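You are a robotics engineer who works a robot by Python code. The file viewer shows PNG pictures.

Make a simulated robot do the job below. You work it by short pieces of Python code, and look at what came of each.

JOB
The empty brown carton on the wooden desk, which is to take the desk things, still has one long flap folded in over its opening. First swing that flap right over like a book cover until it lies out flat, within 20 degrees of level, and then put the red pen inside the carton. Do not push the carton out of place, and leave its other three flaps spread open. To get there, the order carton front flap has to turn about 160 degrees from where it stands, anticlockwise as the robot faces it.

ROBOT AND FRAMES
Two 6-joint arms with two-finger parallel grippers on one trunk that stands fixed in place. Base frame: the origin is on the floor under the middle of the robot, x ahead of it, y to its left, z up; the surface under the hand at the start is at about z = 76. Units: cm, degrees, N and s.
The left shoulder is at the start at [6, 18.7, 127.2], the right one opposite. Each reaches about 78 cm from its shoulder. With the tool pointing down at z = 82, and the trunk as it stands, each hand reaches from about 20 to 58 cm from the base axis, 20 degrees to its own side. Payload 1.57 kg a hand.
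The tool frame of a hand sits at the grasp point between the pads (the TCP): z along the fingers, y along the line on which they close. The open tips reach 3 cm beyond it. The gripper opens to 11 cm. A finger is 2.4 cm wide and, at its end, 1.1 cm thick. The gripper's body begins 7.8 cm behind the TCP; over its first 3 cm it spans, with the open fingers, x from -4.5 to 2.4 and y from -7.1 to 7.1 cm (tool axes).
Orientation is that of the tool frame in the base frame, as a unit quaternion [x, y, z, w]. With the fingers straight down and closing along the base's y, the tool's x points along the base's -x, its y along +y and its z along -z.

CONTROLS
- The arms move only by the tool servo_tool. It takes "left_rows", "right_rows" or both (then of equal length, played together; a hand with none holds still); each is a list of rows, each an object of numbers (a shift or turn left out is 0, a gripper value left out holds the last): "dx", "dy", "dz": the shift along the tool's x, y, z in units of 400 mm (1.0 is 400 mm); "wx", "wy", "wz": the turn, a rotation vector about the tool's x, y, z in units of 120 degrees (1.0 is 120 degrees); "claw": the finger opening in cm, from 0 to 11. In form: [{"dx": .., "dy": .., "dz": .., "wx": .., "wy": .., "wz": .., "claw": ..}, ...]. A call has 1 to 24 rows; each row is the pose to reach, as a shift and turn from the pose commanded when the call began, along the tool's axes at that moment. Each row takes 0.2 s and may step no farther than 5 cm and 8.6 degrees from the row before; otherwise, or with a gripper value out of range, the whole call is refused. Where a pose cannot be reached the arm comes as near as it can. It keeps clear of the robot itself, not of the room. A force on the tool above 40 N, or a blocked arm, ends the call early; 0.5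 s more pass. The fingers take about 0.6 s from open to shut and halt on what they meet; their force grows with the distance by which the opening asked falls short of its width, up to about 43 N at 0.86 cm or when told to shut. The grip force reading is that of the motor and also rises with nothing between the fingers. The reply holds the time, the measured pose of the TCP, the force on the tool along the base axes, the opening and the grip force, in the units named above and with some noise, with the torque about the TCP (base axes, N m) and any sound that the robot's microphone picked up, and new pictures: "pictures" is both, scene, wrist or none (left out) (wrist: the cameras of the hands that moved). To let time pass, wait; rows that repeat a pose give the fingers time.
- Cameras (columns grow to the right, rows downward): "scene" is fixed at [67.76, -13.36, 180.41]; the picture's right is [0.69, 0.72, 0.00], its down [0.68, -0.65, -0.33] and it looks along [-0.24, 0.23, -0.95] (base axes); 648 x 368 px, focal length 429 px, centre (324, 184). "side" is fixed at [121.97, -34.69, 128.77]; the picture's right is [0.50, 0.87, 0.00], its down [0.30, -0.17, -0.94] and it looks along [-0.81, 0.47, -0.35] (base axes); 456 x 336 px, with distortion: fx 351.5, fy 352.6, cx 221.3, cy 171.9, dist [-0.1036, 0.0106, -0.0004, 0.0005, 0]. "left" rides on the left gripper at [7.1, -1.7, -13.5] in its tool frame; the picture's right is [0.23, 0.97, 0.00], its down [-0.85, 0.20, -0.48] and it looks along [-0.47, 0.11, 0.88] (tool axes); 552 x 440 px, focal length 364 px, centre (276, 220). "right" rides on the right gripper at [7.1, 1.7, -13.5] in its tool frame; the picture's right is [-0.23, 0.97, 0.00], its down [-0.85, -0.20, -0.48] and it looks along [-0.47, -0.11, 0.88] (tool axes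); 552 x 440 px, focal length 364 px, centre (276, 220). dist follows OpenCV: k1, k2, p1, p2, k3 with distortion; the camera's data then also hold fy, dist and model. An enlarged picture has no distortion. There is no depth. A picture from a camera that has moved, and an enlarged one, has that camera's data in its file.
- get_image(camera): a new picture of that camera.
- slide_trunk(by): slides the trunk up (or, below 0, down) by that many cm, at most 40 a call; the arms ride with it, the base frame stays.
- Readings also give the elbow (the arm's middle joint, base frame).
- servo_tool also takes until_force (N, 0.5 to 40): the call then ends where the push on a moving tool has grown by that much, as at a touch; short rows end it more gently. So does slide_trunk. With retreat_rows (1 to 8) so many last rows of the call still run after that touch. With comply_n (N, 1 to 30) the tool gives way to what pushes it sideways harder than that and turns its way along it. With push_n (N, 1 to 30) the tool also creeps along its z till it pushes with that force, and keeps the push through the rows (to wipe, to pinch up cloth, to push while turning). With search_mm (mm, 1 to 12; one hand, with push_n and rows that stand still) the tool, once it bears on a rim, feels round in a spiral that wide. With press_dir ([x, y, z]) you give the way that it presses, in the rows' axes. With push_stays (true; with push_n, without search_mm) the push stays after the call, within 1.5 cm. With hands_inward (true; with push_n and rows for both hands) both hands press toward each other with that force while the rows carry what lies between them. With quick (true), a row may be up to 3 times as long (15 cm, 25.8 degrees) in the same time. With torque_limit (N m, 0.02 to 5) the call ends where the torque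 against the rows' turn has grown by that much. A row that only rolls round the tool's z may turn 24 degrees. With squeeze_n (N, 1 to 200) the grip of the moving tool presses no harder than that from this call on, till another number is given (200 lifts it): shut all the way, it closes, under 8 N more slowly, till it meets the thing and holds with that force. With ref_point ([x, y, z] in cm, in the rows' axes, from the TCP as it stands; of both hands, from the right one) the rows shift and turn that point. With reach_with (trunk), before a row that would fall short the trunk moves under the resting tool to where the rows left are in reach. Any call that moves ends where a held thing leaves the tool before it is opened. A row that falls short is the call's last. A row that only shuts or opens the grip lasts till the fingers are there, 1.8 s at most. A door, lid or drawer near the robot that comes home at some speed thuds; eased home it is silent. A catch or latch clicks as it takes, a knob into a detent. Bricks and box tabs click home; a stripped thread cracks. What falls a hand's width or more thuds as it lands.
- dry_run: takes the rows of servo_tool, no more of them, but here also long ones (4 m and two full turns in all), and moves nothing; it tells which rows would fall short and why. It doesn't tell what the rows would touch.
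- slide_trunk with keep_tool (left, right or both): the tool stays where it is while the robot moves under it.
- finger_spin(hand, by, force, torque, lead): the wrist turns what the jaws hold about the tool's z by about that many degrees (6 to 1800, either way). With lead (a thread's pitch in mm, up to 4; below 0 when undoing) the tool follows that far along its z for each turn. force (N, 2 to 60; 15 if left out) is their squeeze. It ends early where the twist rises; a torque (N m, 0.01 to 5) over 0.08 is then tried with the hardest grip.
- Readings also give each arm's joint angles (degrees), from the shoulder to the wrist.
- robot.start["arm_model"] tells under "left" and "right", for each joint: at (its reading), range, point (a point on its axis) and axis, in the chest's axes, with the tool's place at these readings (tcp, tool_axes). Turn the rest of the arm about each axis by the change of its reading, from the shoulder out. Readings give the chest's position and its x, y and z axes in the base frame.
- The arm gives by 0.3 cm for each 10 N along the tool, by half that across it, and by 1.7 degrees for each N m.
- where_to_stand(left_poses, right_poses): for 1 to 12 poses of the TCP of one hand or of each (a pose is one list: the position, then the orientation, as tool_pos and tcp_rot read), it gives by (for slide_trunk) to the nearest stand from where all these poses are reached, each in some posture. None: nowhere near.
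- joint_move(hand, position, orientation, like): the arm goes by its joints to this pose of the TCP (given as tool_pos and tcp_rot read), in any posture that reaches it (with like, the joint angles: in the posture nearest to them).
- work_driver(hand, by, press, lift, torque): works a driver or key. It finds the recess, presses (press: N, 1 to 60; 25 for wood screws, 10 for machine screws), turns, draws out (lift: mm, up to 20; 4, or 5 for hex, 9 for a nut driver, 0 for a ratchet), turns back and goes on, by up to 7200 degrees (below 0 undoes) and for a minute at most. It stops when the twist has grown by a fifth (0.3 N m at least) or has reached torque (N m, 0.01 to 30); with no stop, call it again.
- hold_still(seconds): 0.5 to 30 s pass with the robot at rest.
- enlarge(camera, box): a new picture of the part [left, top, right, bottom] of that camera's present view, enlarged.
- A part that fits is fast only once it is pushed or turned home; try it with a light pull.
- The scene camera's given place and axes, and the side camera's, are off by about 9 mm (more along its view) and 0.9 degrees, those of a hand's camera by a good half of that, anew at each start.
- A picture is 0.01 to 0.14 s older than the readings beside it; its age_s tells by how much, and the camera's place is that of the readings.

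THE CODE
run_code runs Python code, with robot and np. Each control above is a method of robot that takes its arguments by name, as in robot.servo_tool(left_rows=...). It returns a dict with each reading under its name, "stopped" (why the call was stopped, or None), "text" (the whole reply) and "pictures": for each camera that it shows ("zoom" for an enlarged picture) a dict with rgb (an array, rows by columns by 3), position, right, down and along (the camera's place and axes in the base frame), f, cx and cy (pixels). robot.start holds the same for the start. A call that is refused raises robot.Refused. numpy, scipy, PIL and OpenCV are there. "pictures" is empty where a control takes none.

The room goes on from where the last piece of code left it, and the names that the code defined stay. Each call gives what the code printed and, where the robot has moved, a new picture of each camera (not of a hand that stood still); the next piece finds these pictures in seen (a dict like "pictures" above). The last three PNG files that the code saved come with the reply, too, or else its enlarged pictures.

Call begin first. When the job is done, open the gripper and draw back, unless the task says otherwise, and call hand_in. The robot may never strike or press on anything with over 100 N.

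Request:
begin()

```text
The code runs in /workdir/runs/start0.
time_s: 0.0
left_tool_pos: [48.52, 27.1, 117.99]
left_tcp_rot: [0.0, 1.0, 0.0, -0.001]
left_contact_force: [0.2, 0.5, 0.2]
left_wrist_torque: [-0.01, -0.02, 0.0]
left_grip_width: 11.01
left_grip_force: 0.0
left_joint angles: [11.1, 34.0, 0.0, 79.0, 0.0, 67.0, -11.1]
left_elbow: [24.35, 22.24, 149.26]
right_tool_pos: [46.03, -9.99, 125.56]
right_tcp_rot: [0.0, 1.0, 0.0, -0.001]
right_contact_force: [0.2, 0.8, -0.3]
right_wrist_torque: [-0.02, 0.0, 0.01]
right_grip_width: 11.0
right_grip_force: 0.0
right_joint angles: [-12.4, 25.5, 0.0, 75.8, 0.0, 78.6, 12.4]
right_elbow: [20.78, -15.57, 151.16]
trunk travel left (down, up): [-80.0, 19.0]
chest position: [0.18, -0.05, 127.26]
chest axes: [[1.0, -0.0004, -0.0016], [0.0004, 1.0, -0.0005], [0.0016, 0.0005, 1.0]]
at 0 s; pictures: scene, right, left, side
```

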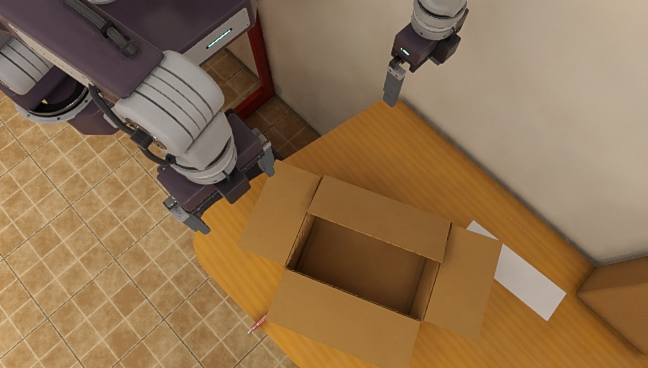

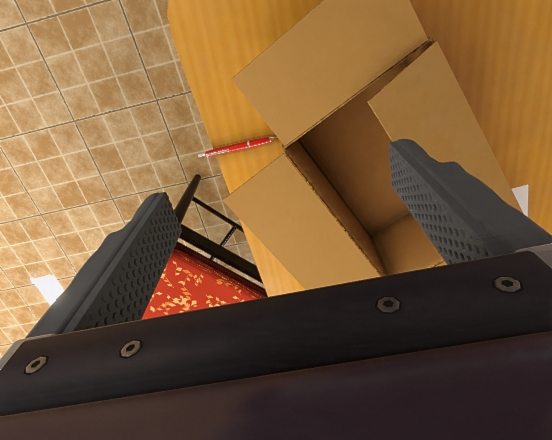

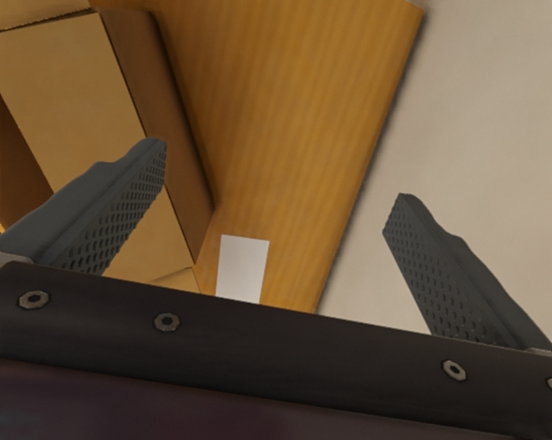

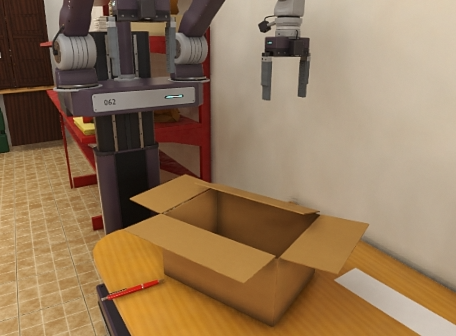

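```python
import json
print({k:(v if k not in('pictures',) else list(v.keys())) for k,v in robot.start.items() if k!='text'})
for c,p in robot.start['pictures'].items():
    print(c,{k:(v if k!='rgb' else v.shape) for k,v in p.items()})
from PIL import Image
z1=robot.enlarge(camera='scene',box=[220,140,520,368])
z2=robot.enlarge(camera='side',box=[90,160,390,336])
print({k:(v if k!='rgb' else v.shape) for k,v in z1['pictures']['zoom'].items()})
print({k:(v if k!='rgb' else v.shape) for k,v in z2['pictures']['zoom'].items()})
```

```text
{'stopped': None, 'time_s': 0.0, 'left_tool_pos': [48.52, 27.1, 117.99], 'left_tcp_rot': [0.0, 1.0, 0.0, -0.001], 'left_contact_force': [0.2, 0.5, 0.2], 'left_wrist_torque': [-0.01, -0.02, 0.0], 'left_grip_width': 11.01, 'left_grip_force': 0.0, 'left_joint angles': [11.1, 34.0, 0.0, 79.0, 0.0, 67.0, -11.1], 'left_elbow': [24.35, 22.24, 149.26], 'right_tool_pos': [46.03, -9.99, 125.56], 'right_tcp_rot': [0.0, 1.0, 0.0, -0.001], 'right_contact_force': [0.2, 0.8, -0.3], 'right_wrist_torque': [-0.02, 0.0, 0.01], 'right_grip_width': 11.0, 'right_grip_force': 0.0, 'right_joint angles': [-12.4, 25.5, 0.0, 75.8, 0.0, 78.6, 12.4], 'right_elbow': [20.78, -15.57, 151.16], 'trunk travel left (down, up)': [-80.0, 19.0], 'chest position': [0.18, -0.05, 127.26], 'chest axes': [[1.0, -0.0004, -0.0016], [0.0004, 1.0, -0.0005], [0.0016, 0.0005, 1.0]], 'pictures': ['scene', 'right', 'left', 'side'], 'arm_model': {'left': {'at': [11.11, 33.95, 0.0, 79.0, -0.04, 67.0, -11.11], 'range': [[-129.0, 129.0], [-18.0, 155.0], [0.0, 0.0], [2.0, 147.0], [-164.0, 164.0], [-55.0, 115.0], [-172.0, 172.0]], 'point': [[5.81, 18.68, -9.95], [5.8, 18.67, 0.05], [10.48, 19.59, 7.17], [24.14, 22.27, 21.92], [32.68, 23.95, 21.87], [48.13, 26.98, 15.23], [48.15, 26.99, 8.23]],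 'axis': [[-0.0016, -0.0005, 1.0], [-0.1926, 0.9813, 0.0002], [0.0, 0.0, 0.0], [-0.1926, 0.9813, 0.0002], [-0.9042, -0.1776, 0.3884], [-0.1924, 0.9813, 0.0008], [-0.0023, -0.0012, 1.0]], 'slides': [False, False, False, False, False, False, False], 'tcp': [48.19, 27.01, -9.07], 'tool_axes': [[-1.0, 0.0004, -0.0023], [0.0004, 1.0, 0.0012], [0.0023, 0.0012, -1.0]]}, 'right': {'at': [-12.39, 25.49, 0.0, 75.82, -0.01, 78.65, 12.42], 'range': [[-129.0, 129.0], [-18.0, 155.0], [0.0, 0.0], [2.0, 147.0], [-164.0, 164.0], [-55.0, 115.0], [-172.0, 172.0]], 'point': [[5.81, -18.79, -9.97], [5.8, -18.8, 0.03], [9.39, -18.01, 7.78], [20.71, -15.52, 24.41], [29.05, -13.69, 26.12], [45.42, -10.09, 22.8], [45.44, -10.09, 15.8]], 'axis': [[0.0016, 0.0005, -1.0], [-0.2146, 0.9767, 0.0001], [0.0, 0.0, 0.0], [-0.2146, 0.9767, 0.0001], [0.958, 0.2106, -0.1945], [-0.2147, 0.9767, -0.0001], [0.0023, 0.0004, -1.0]], 'slides': [False, False, False, False, False, False, False], 'tcp': [45.48, -10.08, -1.5], 'tool_axes': [[-1.0, 0.0004, -0.0023], [0.0004, 1.0, 0.0004], [0.0023, 0.0004, -1.0]]}}}
scene {'position': array([ 67.76, -13.36, 180.41]), 'right': array([0.691 , 0.7229, 0.    ]), 'down': array([ 0.6833, -0.6531, -0.3265]), 'along': array([-0.236 ,  0.2256, -0.9452]), 'f': 429.2, 'cx': 324.0, 'cy': 184.0, 'age_s': 0.036, 'rgb': (368, 648, 3)}
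right {'position': array([ 38.74,  -8.3 , 139.  ]), 'right': array([ 0.2262,  0.9741, -0.0013]), 'down': array([ 0.856 , -0.1982,  0.4775]), 'along': array([ 0.4649, -0.1092, -0.8787]), 'f': 363.5, 'cx': 276.0, 'cy': 220.0, 'age_s': 0.038, 'rgb': (440, 552, 3)}
left {'position': array([ 41.43,  25.42, 131.37]), 'right': array([-2.279e-01,  9.737e-01,  6.000e-04]), 'down': array([0.8552, 0.1998, 0.4782]), 'along': array([ 0.4655,  0.1095, -0.8782]), 'f': 363.5, 'cx': 276.0, 'cy': 220.0, 'age_s': 0.022, 'rgb': (440, 552, 3)}
side {'position': array([121.97, -34.69, 128.77]), 'right': array([0.5008, 0.8656, 0.    ]), 'down': array([ 0.3006, -0.1739, -0.9378]), 'along': array([-0.8117,  0.4696, -0.3473]), 'f': 351.5, 'cx': 221.3, 'cy': 171.9, 'fy': 352.6, 'dist': array([-0.1036,  0.0106, -0.0004,  0.0005,  0.    ]), 'model': 'radial', 'age_s': 0.092, 'rgb': (336, 456, 3)}
{'position': array([ 67.76, -13.36, 180.41]), 'right': array([0.691 , 0.7229, 0.    ]), 'down': array([ 0.6833, -0.6531, -0.3265]), 'along': array([-0.236 ,  0.2256, -0.9452]), 'f': 692.7, 'cx': 249.8, 'cy': 71.0, 'age_s': 0.036, 'rgb': (368, 648, 3)}
{'position': array([121.97, -34.69, 128.77]), 'right': array([0.5008, 0.8656, 0.    ]), 'down': array([ 0.3006, -0.1739, -0.9378]), 'along': array([-0.8117,  0.4696, -0.3473]), 'f': 510.6, 'cx': 198.5, 'cy': 62.8, 'age_s': 0.092, 'rgb': (334, 456, 3)}
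at 0 s; pictures: 002_zoom.png, 003_zoom.png
```

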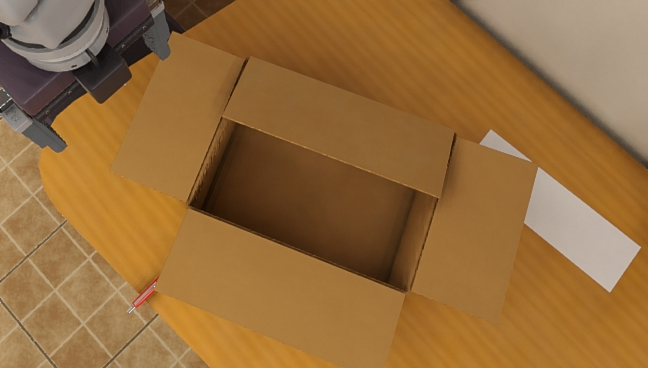

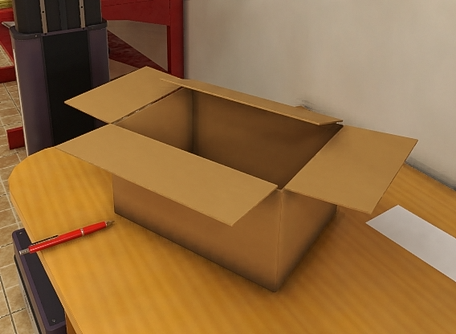

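```python
import cv2
from scipy.spatial.transform import Rotation as R
def ray(p,u,v):
    if 'dist' in p and p.get('dist') is not None:
        K=np.array([[p['f'],0,p['cx']],[0,p.get('fy',p['f']),p['cy']],[0,0,1.]])
        x,y=cv2.undistortPoints(np.array([[[u,v]]],float),K,np.array(p['dist']))[0,0]
    else:
        x=(u-p['cx'])/p['f'];y=(v-p['cy'])/p['f']
    d=np.array(p['along'])+x*np.array(p['right'])+y*np.array(p['down'])
    return np.array(p['position'],float),d/np.linalg.norm(d)
def tri(*obs):
    A=np.zeros((3,3));b=np.zeros(3);rs=[]
    for p,u,v in obs:
        o,d=ray(p,u,v);M=np.eye(3)-np.outer(d,d);A+=M;b+=M@o;rs.append((o,M))
    X=np.linalg.solve(A,b)
    return X,[round(float(np.linalg.norm(M@(X-o))),2) for o,M in rs]
def onz(p,u,v,z):
    o,d=ray(p,u,v);return o+d*(z-o[2])/d[2]
def proj(p,X):
    q=np.array(X,float)-p['position'];x,y,z=q@p['right'],q@p['down'],q@p['along']
    x/=z;y/=z
    if p.get('dist') is not None:
        k1,k2,p1,p2,k3=p['dist'];r2=x*x+y*y;s=1+k1*r2+k2*r2*r2
        x,y=x*s+2*p1*x*y+p2*(r2+2*x*x),y*s+p1*(r2+2*y*y)+2*p2*x*y
    return np.array([p['cx']+p['f']*x,p['cy']+p.get('fy',p['f'])*y])
np.set_printoptions(precision=2,suppress=True)
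S=z1['pictures']['zoom'];D=z2['pictures']['zoom']
S0=robot.start['pictures']['scene'];D0=robot.start['pictures']['side'];R0=robot.start['pictures']['right'];L0=robot.start['pictures']['left']
pts={'flap free near':[(S,223,116),(D,160,79)],
'flap free far':[(S,442,198),(D,320,124)],
'hinge near':[(S,250,57),(D,186,80)],
'hinge far':[(S,455,133),(D,343,121)],
'rim right near':[(S,190,206),(D,110,124)],
'rim right far':[(S,406,292),(D,281,189)],
'far flap L':[(S,538,168),(D,417,139)],
'far flap R':[(S,499,323),(D,370,213)],
'near flap L':[(S,172,32),(D,146,67)],
'near flap R':[(S,111,173),(D,64,102)],
'right flap near':[(S,157,289),(D,56,147)],
'pen end':[(S,128,312),(D,21,252)],
'paper':[(S,491,129),(D,365,223)],
}
for k,o in pts.items(): print(k,*tri(*o))
print(tri((R0,198,156),(D,21,252),(S,128,312)))
print(tri((R0,277,138),(D,113,222)))
print(tri((R0,368,102),(D,160,79),(S,223,116)))
def save(name,p,scale=2):
    im=Image.fromarray(p['rgb']);im=im.resize((im.width*scale,im.height*scale),Image.LANCZOS);im.save(name)
a=robot.enlarge(camera='side',box=[190,170,340,230])['pictures']['zoom']
b=robot.enlarge(camera='side',box=[95,260,185,320])['pictures']['zoom']
c=robot.enlarge(camera='right',box=[185,110,305,190])['pictures']['zoom']
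```

```text
flap free near [48.64  0.18 95.84] [0.04, 0.04]
flap free far [74.61 12.51 95.61] [0.02, 0.02]
hinge near [44.1   8.42 92.46] [0.67, 0.67]
hinge far [70.55 21.33 92.04] [0.13, 0.13]
rim right near [ 53.42 -10.56  92.16] [0.36, 0.36]
rim right far [79.47  1.96 91.29] [0.02, 0.02]
far flap L [80.96 25.36 92.65] [0.23, 0.23]
far flap R [89.36  7.14 92.12] [0.11, 0.11]
near flap L [34.45  3.83 92.67] [0.04, 0.04]
near flap R [ 43.58 -14.98  93.  ] [0.27, 0.27]
right flap near [ 58.19 -20.16  93.17] [0.42, 0.42]
pen end [ 55.87 -26.42  76.12] [0.39, 0.39]
paper [73.01 31.27 71.31] [3.02, 3.02]
(array([ 55.99, -26.52,  76.33]), [0.22, 0.3, 0.5])
(array([ 56.06, -12.34,  76.16]), [0.11, 0.11])
(array([48.79,  0.11, 95.98]), [0.11, 0.08, 0.14])
at 0 s; pictures: 004_zoom.png, 005_zoom.png, 006_zoom.png
```

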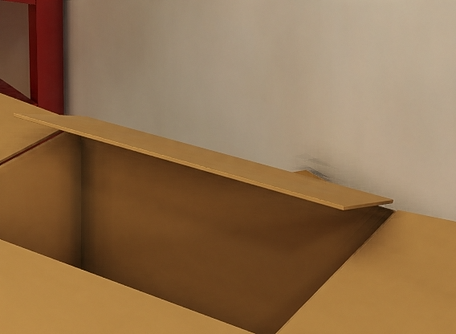

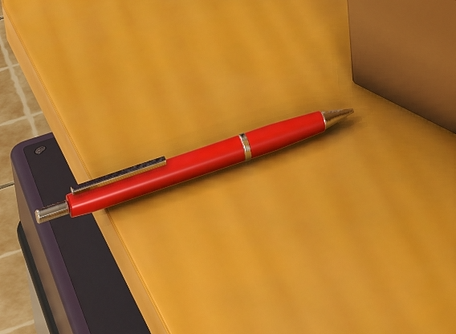

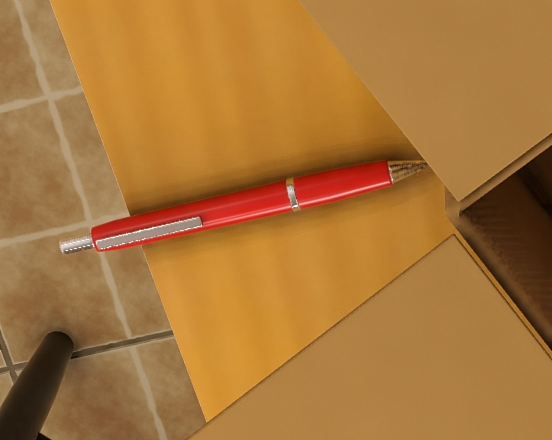

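```python
for n,(p,u,v) in {'back edge a':(S0,385,99),'back edge b':(S0,590,265),'L a':(L0,423,8),'L b':(L0,318,313),'right edge':(S0,197,262),'right edge2':(S0,297,365),'R a':(R0,168,10),'R b':(R0,267,295),'paper1':(S,491,129),'paper2':(S,641,247),'paper3':(S,611,292),'near':(S0,290,155)}.items():
    print(n,onz(p,u,v,75.7))
print('box bottom far right',tri((D,274,292),(S,391,280)))
print('bottom near right',onz(D,114,211,75.7),'bottom far right',onz(D,274,292,75.7),'far left',onz(D,336,215,75.7))
AM=robot.start['arm_model']
state=dict(robot.start)
def fk(hand,q,chest=None,allpts=False):
    m=AM[hand];T=np.eye(4);pts=[]
    for i in range(7):
        a=np.array(m['axis'][i]);p=np.array(m['point'][i])
        pts.append((T@np.r_[p,1])[:3])
        if np.linalg.norm(a)<0.5: continue
        Ri=R.from_rotvec(a/np.linalg.norm(a)*np.radians(q[i]-m['at'][i])).as_matrix()
        Ti=np.eye(4);Ti[:3,:3]=Ri;Ti[:3,3]=p-Ri@p;T=T@Ti
    c=np.array(chest if chest is not None else state['chest position'])
    P=(T@np.r_[m['tcp'],1])[:3]+c
    Rm=T[:3,:3]@np.array(m['tool_axes']).T
    if allpts: return P,Rm,np.array(pts)+c
    return P,Rm
from scipy.optimize import least_squares
def ik(hand,P,Rm,q0=None,chest=None):
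    m=AM[hand];idx=[0,1,3,4,5,6];rg=np.array(m['range'])[idx]
    q0=np.array(q0 if q0 is not None else state[hand+'_joint angles'],float)
    def f(x):
        q=np.zeros(7);q[idx]=x;p,r=fk(hand,q,chest)
        return np.r_[p-P,20*R.from_matrix(r@Rm.T).as_rotvec()]
    s=least_squares(f,np.clip(q0[idx],rg[:,0]+.1,rg[:,1]-.1),bounds=(rg[:,0],rg[:,1]))
    q=np.zeros(7);q[idx]=s.x
    return q,np.linalg.norm(s.fun)
print(fk('right',state['right_joint angles']))
H0=np.array([44.2,8.5,92.2]);ang=np.radians(25.7)
h=np.array([np.cos(ang),np.sin(ang),0]);u=np.array([-np.sin(ang),np.cos(ang),0]);Z=np.array([0,0,1.])
def B(a,b,c): return H0+a*h+b*u+c*Z
def toB(X): X=np.array(X)-H0; return np.array([X@h,X@u,X[2]])
for k,o in pts.items(): print(k,toB(tri(*o)[0]))
def frame(z,x):
    z=np.array(z,float);z/=np.linalg.norm(z);x=np.array(x,float);x=x-z*(x@z);x/=np.linalg.norm(x)
    return np.array([x,np.cross(z,x),z]).T
d=0.3*h+0.65*u-0.7*Z
for xh in (Z,-Z,-h):
    Rm=frame(d,xh)
    for P in (B(8,-10,4),B(8,-4,8),B(8,5,2)):
        print(xh,P,*ik('right',P,Rm))
```

```text
back edge a [35.28 41.07 75.7 ]
back edge b [101.17  43.88  75.7 ]
L a [35.39 44.03 75.7 ]
L b [89.89 45.54 75.7 ]
right edge [ 34.79 -24.51  75.7 ]
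right edge2 [ 68.6  -22.57  75.7 ]
R a [ 33.43 -23.88  75.7 ]
R b [ 90.34 -22.44  75.7 ]
paper1 [74.42 32.14 75.7 ]
paper2 [101.15  34.29  75.7 ]
paper3 [101.92  25.97  75.7 ]
near [29.55 10.74 75.7 ]
box bottom far right (array([78.68,  3.86, 73.18]), [0.97, 0.97])
bottom near right [ 52.81 -11.06  75.7 ] bottom far right [80.34  1.2  75.7 ] far left [72.25 20.41 75.7 ]
(array([ 45.69, -10.11, 125.76]), array([[-1., -0.,  0.],
       [-0.,  1.,  0.],
       [-0.,  0., -1.]]))
flap free near [ 0.39 -9.42  3.64]
flap free far [29.14 -9.57  3.41]
hinge near [-0.13 -0.03  0.26]
hinge far [29.3   0.14 -0.16]
rim right near [  0.04 -21.18  -0.04]
rim right far [ 28.95 -21.19  -0.91]
far flap L [40.43 -0.75  0.45]
far flap R [ 40.1  -20.81  -0.08]
near flap L [-10.82   0.02   0.47]
near flap R [-10.74 -20.89   0.8 ]
right flap near [  0.18 -31.89   0.97]
pen end [ -4.63 -36.53 -16.08]
paper [ 35.83   8.03 -20.89]
[0. 0. 1.] [55.75  2.96 96.2 ] [-5.06 84.7   0.   45.05 54.66 60.92 61.48] 1.4390605778194926e-13
[0. 0. 1.] [ 53.14   8.36 100.2 ] [-11.72  72.9    0.    62.05  60.26  53.97  59.42] 4.548988342781333e-12
[0. 0. 1.] [49.24 16.47 94.2 ] [-22.41  80.68   0.    60.57  70.6   44.86  55.81] 2.3170467570461152e-14
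[-0. -0. -1.] [55.75  2.96 96.2 ] [  -5.06   84.72    0.     45.     54.65   60.93 -118.49] 2.1087953962246036e-14
[-0. -0. -1.] [ 53.14   8.36 100.2 ] [ -11.72   72.91    0.     62.02   60.25   53.98 -120.56] 2.781365625587842e-12
[-0. -0. -1.] [49.24 16.47 94.2 ] [ -22.41   80.69    0.     60.55   70.58   44.87 -124.17] 1.7093496555589284e-10
[-0.9  -0.43 -0.  ] [55.75  2.96 96.2 ] [ -5.06  84.71   0.    45.01  54.65  60.93 -46.39] 1.5663069625302555e-14
[-0.9  -0.43 -0.  ] [ 53.14   8.36 100.2 ] [-11.71  72.91   0.    62.03  60.26  53.98 -48.45] 3.836026982016627e-11
[-0.9  -0.43 -0.  ] [49.24 16.47 94.2 ] [-22.41  80.69   0.    60.56  70.59  44.87 -52.06] 2.746648913310108e-14
at 0 s; pictures: none, as the robot has not moved
```

```python
def upd(r):
    for k,v in r.items():
        if k not in('pictures','text'): state[k]=v
    return r
def pose(hand):
    return np.array(state[hand+'_tool_pos'],float),R.from_quat(state[hand+'_tcp_rot']).as_matrix()
def mkrows(hand,poses,claw=None):
    P0,R0_=pose(hand);rows=[]
    for P,Rm in poses:
        dl=R0_.T@(np.array(P)-P0)/40;w=R.from_matrix(R0_.T@Rm).as_rotvec()/np.radians(120)
        row=dict(dx=dl[0],dy=dl[1],dz=dl[2],wx=w[0],wy=w[1],wz=w[2]);row={k:float(v) for k,v in row.items()}
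        if claw is not None: row['claw']=float(claw)
        rows.append(row)
    return rows
def interp(a,b,step=3.0,astep=6.0):
    (P0,R0_),(P1,R1)=a,b
    w=R.from_matrix(R0_.T@R1).as_rotvec()
    n=int(max(1,np.ceil(np.linalg.norm(P1-P0)/step),np.ceil(np.degrees(np.linalg.norm(w))/astep)))
    return [(P0+(P1-P0)*t,R0_@R.from_rotvec(w*t).as_matrix()) for t in np.arange(1,n+1)/n]
def rep(hand,r):
    print('t',r.get('time_s'),'stopped',r['stopped'],'pos',state[hand+'_tool_pos'],'F',state[hand+'_contact_force'],'T',state[hand+'_wrist_torque'],'w',state[hand+'_grip_width'],'gf',state[hand+'_grip_force'],'q',state[hand+'_joint angles'],'chest z',state['chest position'][2])
    for k in r:
        if 'sound' in k or 'heard' in k: print(k,r[k])
def play(hand,poses,claw=None,**kw):
    r=None
    for i in range(0,len(poses),24):
        r=upd(robot.servo_tool(**{hand+'_rows':mkrows(hand,poses[i:i+24],claw)},**kw))
        rep(hand,r)
        if r['stopped']: break
    return r
def move(hand,P,Rm=None,claw=None,step=3.0,astep=6.0,hold=0,**kw):
    cur=pose(hand)
    if Rm is None: Rm=cur[1]
    ps=interp(cur,(np.array(P,float),Rm),step,astep)
    return play(hand,ps+[ps[-1]]*hold,claw,**kw)
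d=0.42*h+0.61*u-0.67*Z;d/=np.linalg.norm(d)
RF=frame(d,Z)
print(RF)
q=None
for tip in (B(12,-15,7),B(12,-10,-0.5),B(12,-5,5),B(12,0,7),B(12,7,-3)):
    q,e=ik('right',tip-3*d,RF,q);print(tip,q,e,fk('right',q,allpts=True)[2][3])
Ppre=B(12,-16,8)-3*d
ps=interp(pose('right'),(Ppre,RF))
print(len(ps))
q=None
for P,Rm in ps:
    q,e=ik('right',P,Rm,q);print(P,q,round(e,2))
print(robot.dry_run(right_rows=mkrows('right',ps[:24]))['text'])
```

```text
[[ 0.1   0.99  0.11]
 [ 0.66 -0.15  0.73]
 [ 0.74  0.   -0.67]]
[61.52  0.19 99.2 ] [ 1.06 84.83  0.   33.8  53.59 65.86 72.51] 9.703099368730628e-13 [ 34.73 -19.38 126.59]
[59.35  4.69 91.7 ] [-4.02 92.76  0.   34.74 59.09 57.39 66.82] 2.7625242468332e-10 [ 34.29 -16.85 122.63]
[57.18  9.2  97.2 ] [-9.49 76.37  0.   58.45 66.06 50.35 61.14] 3.648749033178089e-14 [ 34.13 -14.13 130.83]
[55.01 13.7  99.2 ] [-15.29  70.64   0.    66.57  70.9   45.73  60.13] 2.1876857610550115e-12 [ 33.04 -11.45 133.66]
[51.98 20.01 89.2 ] [-23.74  87.58   0.    54.36  80.88  39.26  55.35] 8.311185761051064e-14 [ 32.24  -7.29 125.21]
18
[ 46.9   -9.6  124.26] [-11.17  30.31   0.    71.38   2.74  79.88  15.8 ] 0.0
[ 47.76  -9.2  122.97] [-9.92 33.93  0.   68.34  5.5  80.56 19.17] 0.0
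[ 48.63  -8.81 121.67] [-8.7  37.52  0.   65.31  8.3  81.14 22.58] 0.0
[ 49.49  -8.42 120.37] [-7.52 41.08  0.   62.32 11.13 81.62 26.04] 0.0
[ 50.36  -8.02 119.07] [-6.38 44.59  0.   59.37 13.99 81.97 29.53] 0.0
[ 51.22  -7.63 117.78] [-5.29 48.05  0.   56.49 16.88 82.16 33.07] 0.0
[ 52.09  -7.24 116.48] [-4.26 51.47  0.   53.69 19.79 82.18 36.63] 0.0
[ 52.95  -6.84 115.18] [-3.28 54.83  0.   50.99 22.71 82.01 40.22] 0.0
[ 53.82  -6.45 113.89] [-2.37 58.14  0.   48.4  25.64 81.64 43.82] 0.0
[ 54.69  -6.06 112.59] [-1.52 61.38  0.   45.94 28.58 81.04 47.41] 0.0
[ 55.55  -5.66 111.29] [-0.76 64.56  0.   43.61 31.52 80.22 50.98] 0.0
[ 56.42  -5.27 110.  ] [-0.07 67.67  0.   41.42 34.48 79.16 54.51] 0.0
[ 57.28  -4.88 108.7 ] [ 0.54 70.72  0.   39.37 37.43 77.87 57.99] 0.0
[ 58.15  -4.48 107.4 ] [ 1.04 73.71  0.   37.44 40.39 76.35 61.41] 0.0
[ 59.01  -4.09 106.1 ] [ 1.46 76.65  0.   35.6  43.37 74.63 64.77] 0.0
[ 59.88  -3.7  104.81] [ 1.76 79.57  0.   33.8  46.35 72.72 68.09] 0.0
[ 60.74  -3.3  103.51] [ 1.95 82.49  0.   31.96 49.33 70.65 71.38] 0.0
[ 61.61  -2.91 102.21] [ 2.03 85.48  0.   29.96 52.3  68.46 74.71] 0.0
every row is in reach
at 0 s; pictures: scene, side
```

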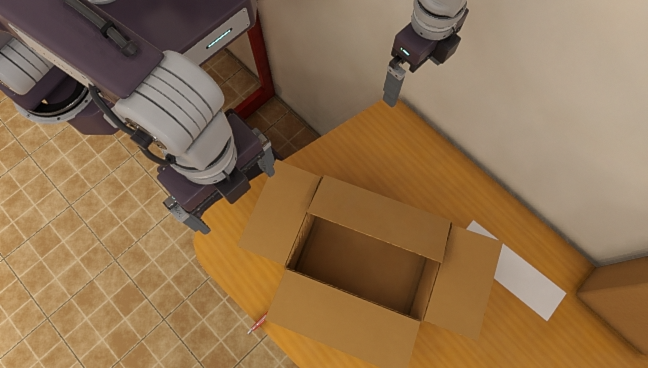

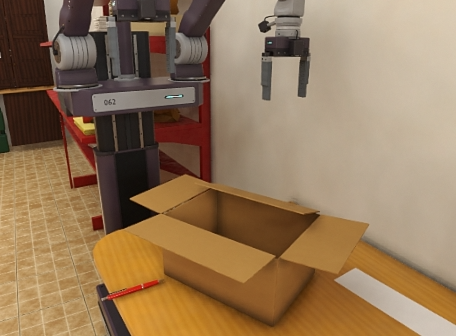

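```python
r=move('right',Ppre,RF,claw=0,hold=2)
print(r['text'])
```

```text
t 4.8 stopped None pos [61.32, -3.0, 102.32] F [0.4, -0.3, -0.1] T [-0.01, -0.01, -0.02] w 0.0 gf 30.2 q [2.3, 82.0, 0.0, 36.7, 53.3, 66.7, 71.6] chest z 127.08
time_s: 4.8
left_tool_pos: [48.55, 27.09, 118.02]
left_tcp_rot: [0.0, 1.0, 0.0, -0.001]
left_contact_force: [0.1, -0.8, 0.4]
left_mean force: [-0.13, -0.18, -0.07]
left_wrist_torque: [0.01, -0.02, 0.0]
left_grip_width: 11.01
left_grip_force: 0.1
left_joint angles: [11.1, 33.9, 0.0, 79.0, 0.0, 67.1, -11.2]
left_elbow: [24.35, 22.24, 149.26]
right_tool_pos: [61.32, -3.0, 102.32]
right_tcp_rot: [0.694, 0.596, 0.307, -0.264]
right_contact_force: [0.4, -0.3, -0.1]
right_mean force: [0.0, 0.04, 0.09]
right_wrist_torque: [-0.01, -0.01, -0.02]
right_grip_width: 0.0
right_grip_force: 30.2
right_joint angles: [2.3, 82.0, 0.0, 36.7, 53.3, 66.7, 71.6]
right_elbow: [34.56, -20.16, 127.91]
right joints allow a turn about the tool's z of: [100.0, -240.0]
trunk travel left (down, up): [-80.0, 19.0]
chest position: [0.3, -0.01, 127.08]
chest axes: [[1.0, 0.0, -0.0022], [0.0, 1.0, -0.0003], [0.0022, 0.0003, 1.0]]
at 5 s; pictures: scene, right, side
```

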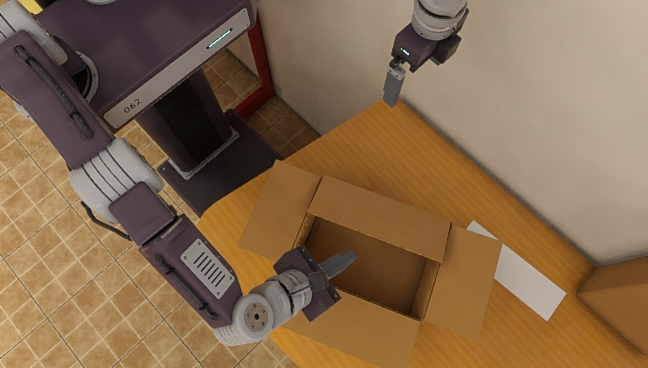

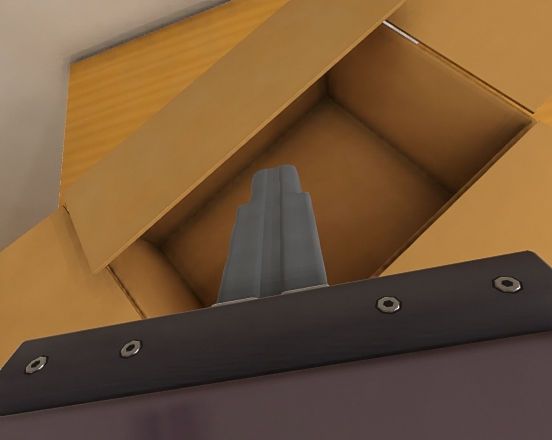

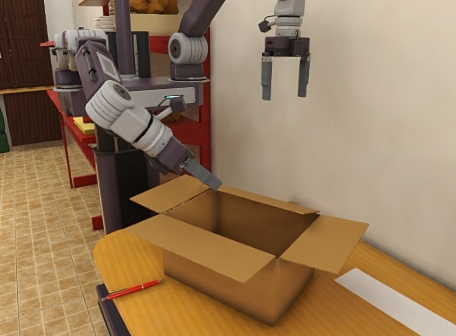

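```python
R1=seen['right'];S1=seen['scene'];D1=seen['side']
for n,o in {'free near':[(R1,94,273),(R0,368,102)],'free near S':[(R1,94,273),(S,223,116),(D,160,79),(R0,368,102)],'hinge near':[(R1,62,206),(R0,433,40)],'hinge near all':[(R1,62,206),(R0,433,40),(S,250,57),(L0,99,11)],'rim right far':[(R1,534,122),(S,406,292),(D,281,189)],'hinge far':[(R1,383,22),(S,455,133),(D,343,121),(L0,196,265)]}.items():
    X,e=tri(*o);print(n,X,toB(X),e)
P,Rm=pose('right');tip=P+3*Rm[:,2]
print('tip proj',proj(S1,tip),proj(D1,tip),proj(R1,tip))
def overlay(p,Xs,name,scale=2):
    im=cv2.resize(p['rgb'],None,fx=scale,fy=scale,interpolation=cv2.INTER_CUBIC).copy()
    for X in Xs:
        x,y=proj(p,X)*scale;cv2.circle(im,(int(x),int(y)),3,(0,255,255),-1)
    Image.fromarray(im).save(name)
cor=[B(0,0,0),B(29.2,0,0),B(0,-21.1,0),B(29.2,-21.1,0),B(0.3,-9.5,3.5),B(29,-9.5,3.5)]
overlay(S1,cor+[tip],'o1.png');overlay(D1,cor+[tip],'o2.png');overlay(R1,cor+[tip],'o3.png')
```

```text
free near [48.89  0.09 96.06] [ 0.57 -9.61  3.86] [0.01, 0.01]
free near S [48.8   0.12 95.97] [ 0.51 -9.55  3.77] [0.03, 0.14, 0.08, 0.1]
hinge near [44.44  8.55 92.23] [ 0.24 -0.06  0.03] [0.32, 0.32]
hinge near all [44.31  8.91 91.88] [ 0.28  0.32 -0.32] [0.48, 0.29, 0.28, 0.09]
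rim right far [79.77  1.6  91.69] [ 29.06 -21.64  -0.51] [0.42, 0.45, 0.12]
hinge far [72.46 19.83 91.29] [30.38 -2.04 -0.91] [4.92, 2.53, 1.78, 1.71]
tip proj [350.06 257.95] [217.19 184.5 ] [277.06 189.73]
at 5 s; pictures: o1.png, o2.png, o3.png
```

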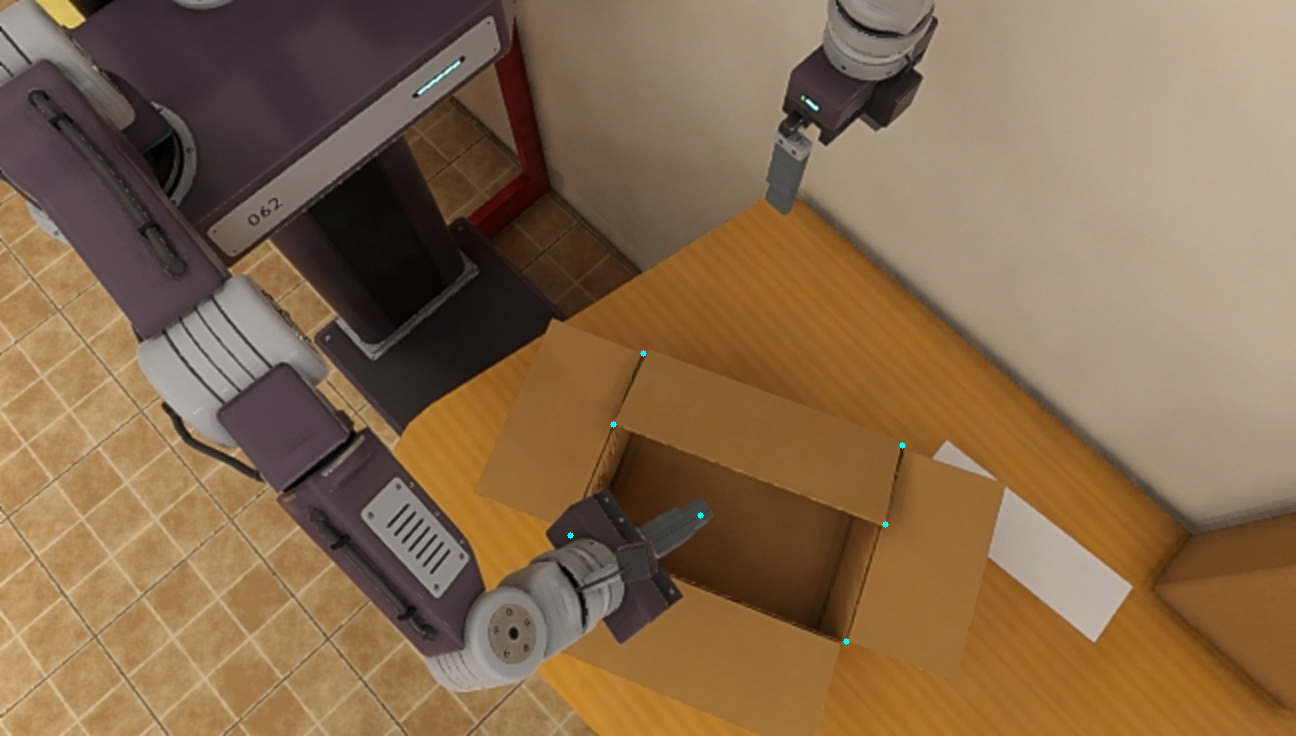

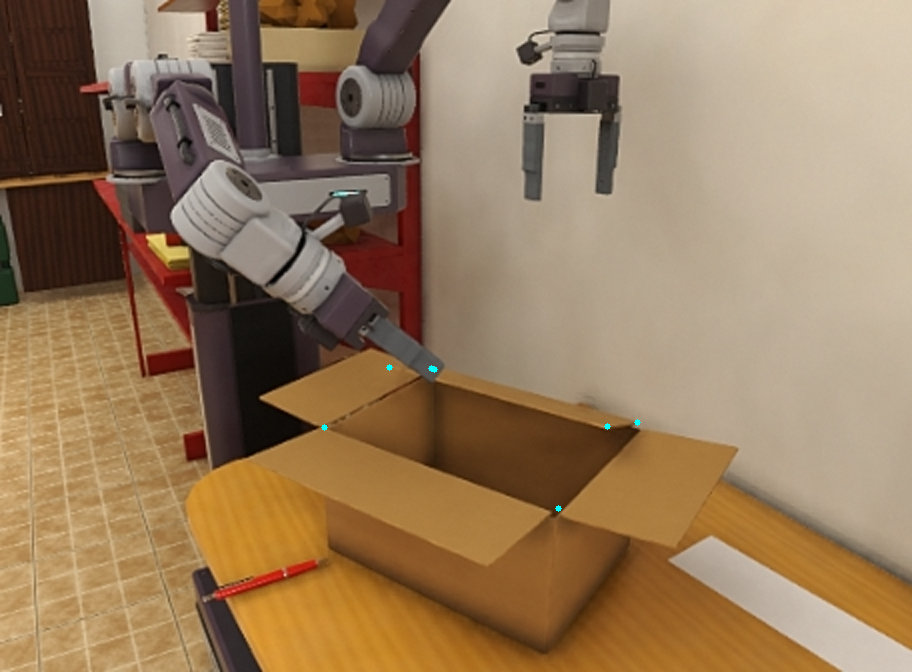

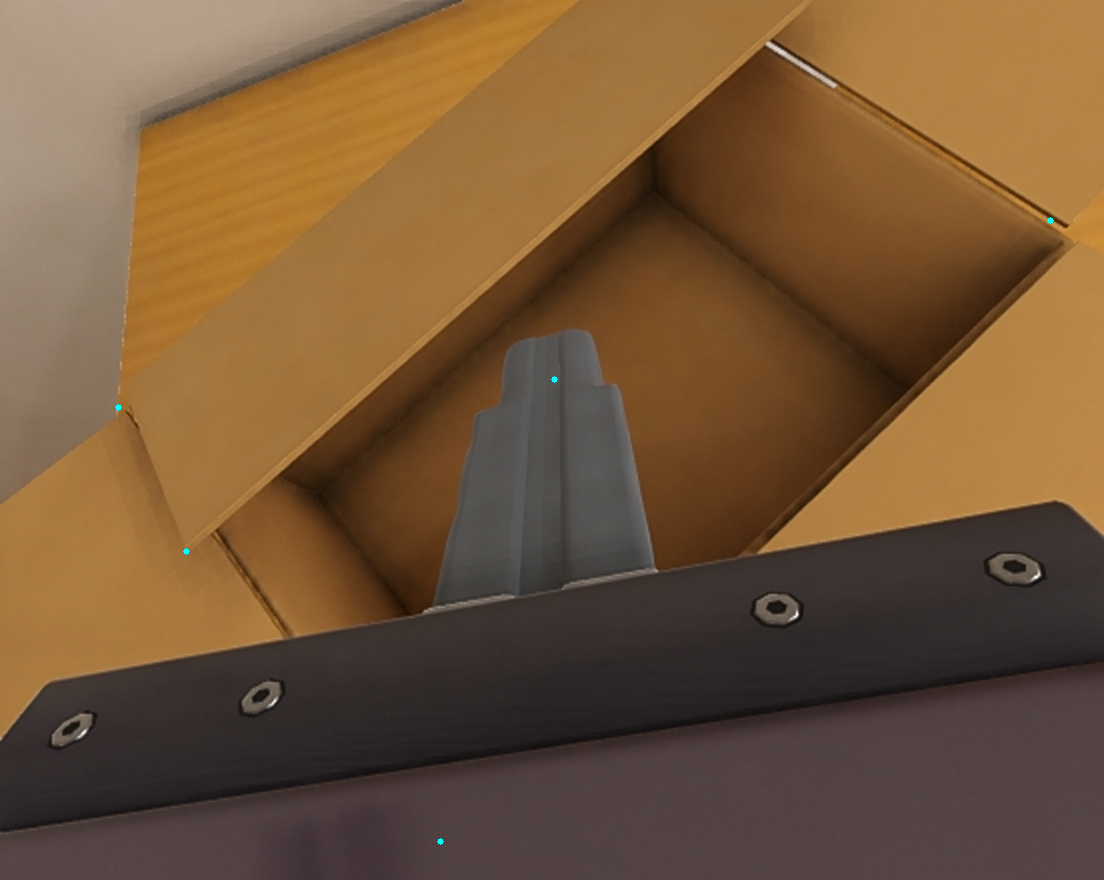

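```python
H0=np.array([44.25,8.55,92.0])
def tipP(a,b,c,Rm=None):
    Rm=RF if Rm is None else Rm
    return B(a,b,c)-3*Rm[:,2]
r=move('right',tipP(12.5,-13.5,3.6),RF,step=2)
r=move('right',tipP(12.5,-10,0),RF,step=1,hold=3,until_force=3)
print(state['right_mean force'])
z=robot.enlarge(camera='side',box=[120,130,380,330])
```

```text
t 6.0 stopped None pos [61.01, -0.46, 97.46] F [-0.4, -0.3, -0.3] T [-0.02, 0.0, 0.0] w 0.0 gf 29.2 q [-0.5, 90.5, 0.0, 29.8, 55.0, 63.6, 71.8] chest z 127.08
t 8.8 stopped None pos [59.52, 2.96, 93.99] F [1.1, 0.3, 0.8] T [0.04, 0.0, -0.02] w 0.0 gf 29.5 q [-4.3, 92.5, 0.0, 33.5, 58.4, 57.7, 68.1] chest z 127.08
[0.06, -0.03, 0.02]
at 9 s; pictures: scene, right, side, 013_zoom.png
```

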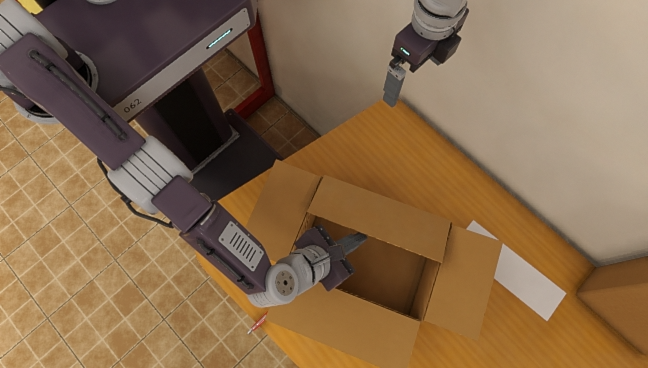

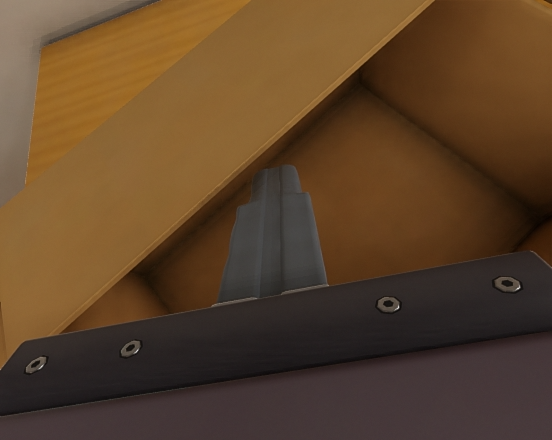

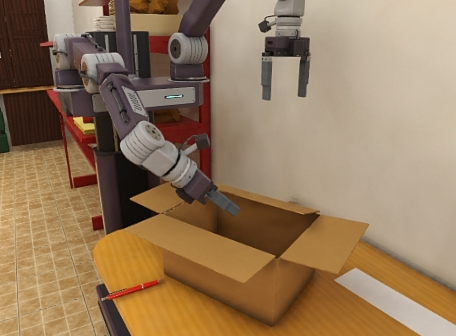

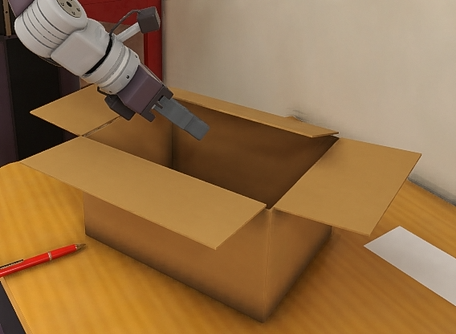

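```python
rr=7.3
def arc(th,r_=None,a=12.5,Rm=None):
    r_=rr if r_ is None else r_
    t=np.radians(th);Rm=RF if Rm is None else Rm
    return (tipP(a,-r_*np.cos(t),r_*np.sin(t),Rm),Rm)
ps=[(tipP(12.5,-9,0.1),RF),(tipP(12.5,-8.2,0.3),RF)]+[arc(t) for t in range(5,31,5)]
r=play('right',ps+[ps[-1]]*4,until_force=4)
print(state['right_mean force'])
ZD=robot.enlarge(camera='side',box=[120,130,380,330])['pictures']['zoom']
```

```text
t 12.0 stopped None pos [57.91, 5.87, 97.73] F [-0.9, -0.4, 0.2] T [-0.01, 0.01, -0.04] w 0.0 gf 29.4 q [-7.9, 80.3, 0.0, 52.4, 64.0, 52.4, 62.8] chest z 127.08
[0.14, -0.13, -0.38]
at 12 s; pictures: scene, right, side, 016_zoom.png
```

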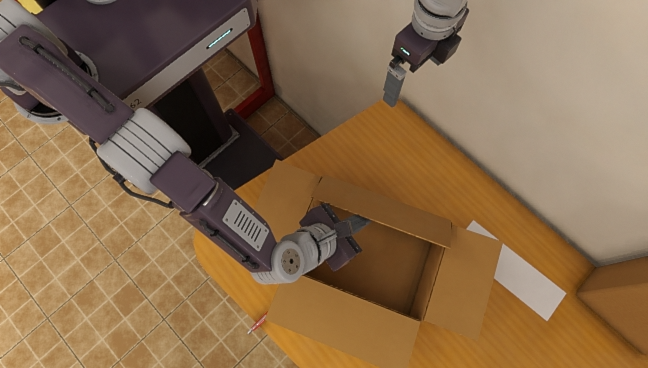

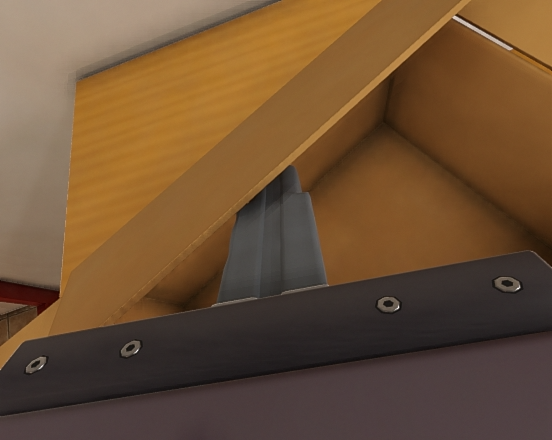

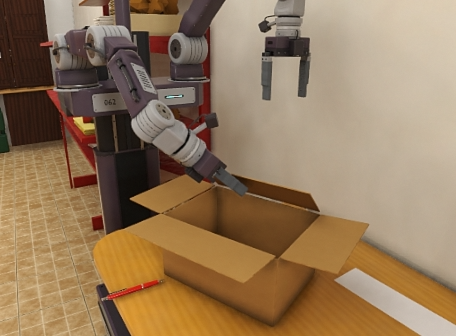

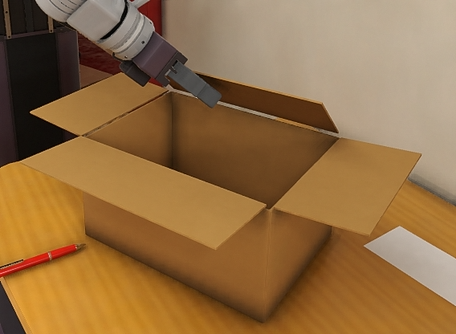

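```python
ps=[arc(t) for t in range(35,71,5)]
r=play('right',ps+[ps[-1]]*4,until_force=4)
print(state['right_mean force'])
ZD=robot.enlarge(camera='side',box=[120,130,380,330])['pictures']['zoom']
```

```text
t 15.7 stopped None pos [56.25, 9.65, 100.86] F [0.0, 0.3, 0.0] T [0.03, -0.02, -0.04] w 0.0 gf 29.3 q [-12.7, 72.2, 0.0, 62.7, 67.5, 48.0, 62.0] chest z 127.08
[-0.08, -0.09, 0.13]
at 16 s; pictures: scene, right, side, 019_zoom.png
```

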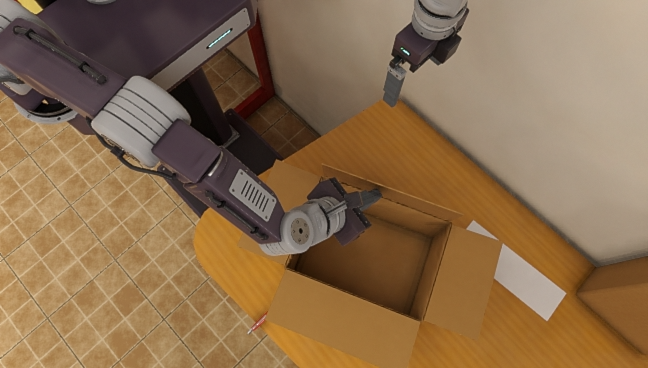

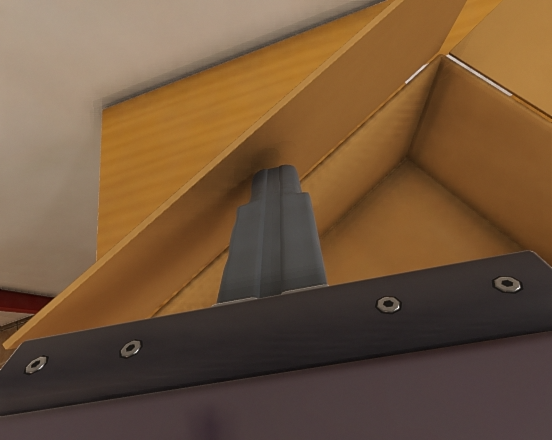

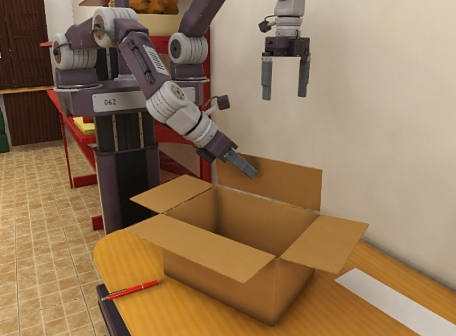

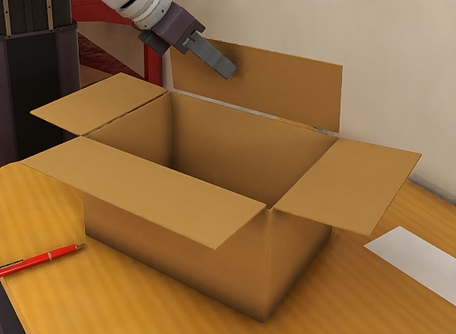

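```python
ps=[arc(t) for t in range(75,126,5)]
r=play('right',ps+[ps[-1]]*4,until_force=4)
print(state['right_mean force'])
ZD=robot.enlarge(camera='side',box=[120,130,380,330])['pictures']['zoom']
```

```text
t 19.4 stopped None pos [53.33, 15.46, 100.15] F [0.2, 0.0, 0.0] T [-0.02, -0.03, -0.01] w 0.0 gf 29.2 q [-20.2, 71.6, 0.0, 66.6, 74.6, 42.4, 60.1] chest z 127.11
[-0.08, -0.15, 0.0]
at 19 s; pictures: scene, right, side, 022_zoom.png
```

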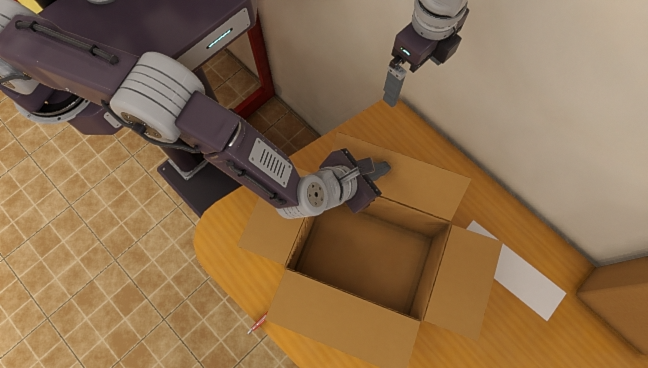

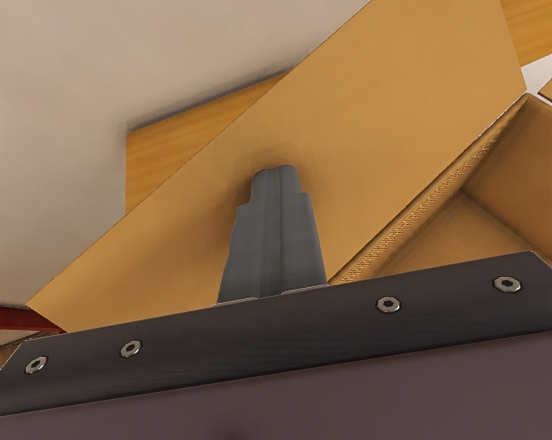

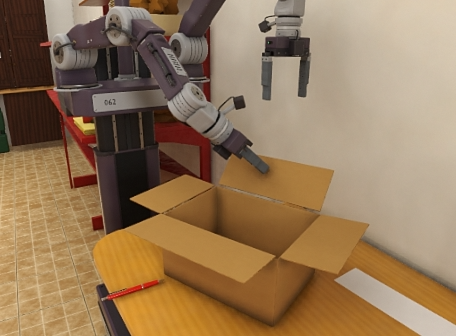

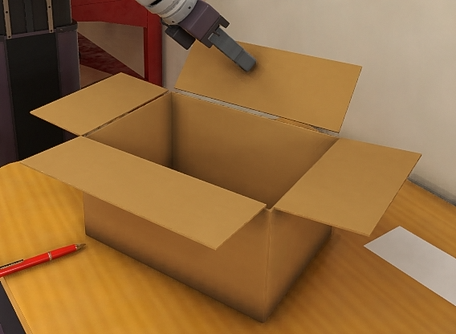

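```python
ps=[arc(t) for t in range(130,171,5)]
r=play('right',ps+[ps[-1]]*4,until_force=4)
print(state['right_mean force'])
ZD=robot.enlarge(camera='side',box=[120,130,380,330])['pictures']['zoom']
```

```text
t 22.7 stopped None pos [52.18, 18.41, 95.05] F [0.3, -0.5, -0.4] T [-0.01, 0.01, 0.01] w 0.0 gf 29.8 q [-24.1, 79.8, 0.0, 61.2, 80.5, 39.0, 56.0] chest z 127.11
[0.07, 0.1, 0.07]
at 23 s; pictures: scene, right, side, 025_zoom.png
```

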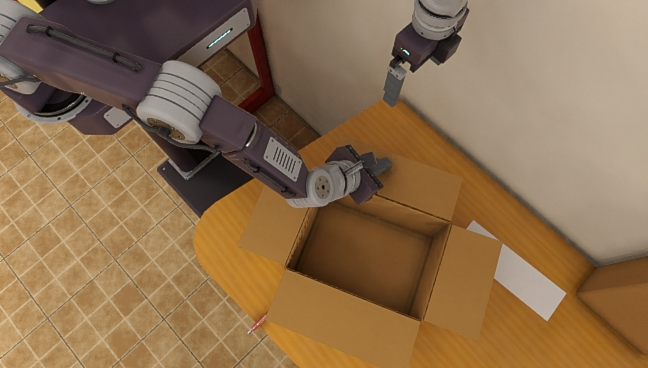

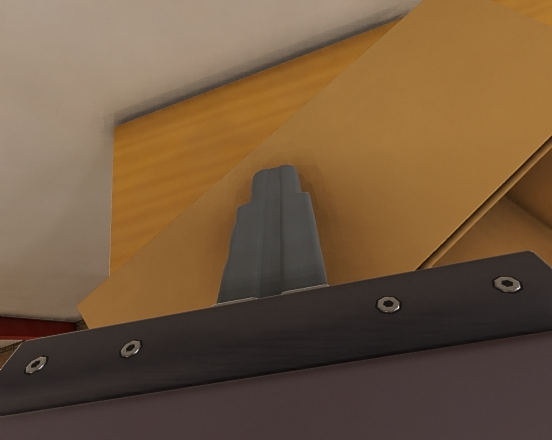

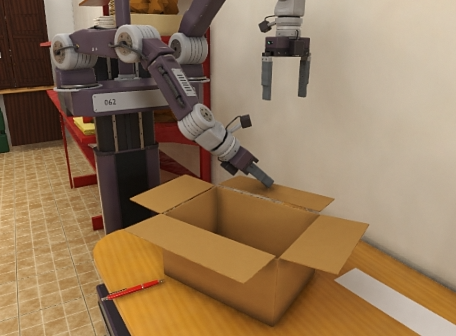

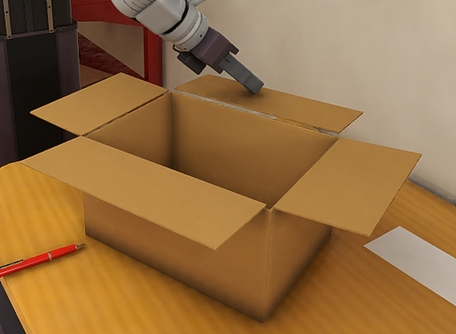

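```python
X,e=tri((seen['scene'],462,177),(ZD,364,112));print('held',toB(X),e)
ps=[arc(t) for t in range(165,129,-5)]
r=play('right',ps,until_force=4)
r=move('right',tipP(12.5,2,13),RF,step=2)
r=upd(robot.hold_still(seconds=3))
ZD=robot.enlarge(camera='side',box=[120,130,380,330])['pictures']['zoom']
ZS=robot.enlarge(camera='scene',box=[220,120,520,368])['pictures']['zoom']
```

```text
held [29.23 11.49 -1.05] [0.37, 0.37]
t 25.3 stopped None pos [53.16, 15.81, 99.56] F [0.0, 0.3, 0.1] T [0.02, 0.0, -0.04] w 0.0 gf 29.5 q [-20.5, 72.2, 0.0, 66.9, 76.2, 42.0, 58.4] chest z 127.11
t 26.6 stopped None pos [54.27, 13.6, 107.3] F [-0.6, -0.4, 0.3] T [-0.01, 0.03, 0.01] w 0.0 gf 29.9 q [-17.9, 61.0, 0.0, 71.0, 66.9, 45.5, 68.0] chest z 127.1
at 30 s; pictures: scene, right, side, 030_zoom.png, 031_zoom.png
```

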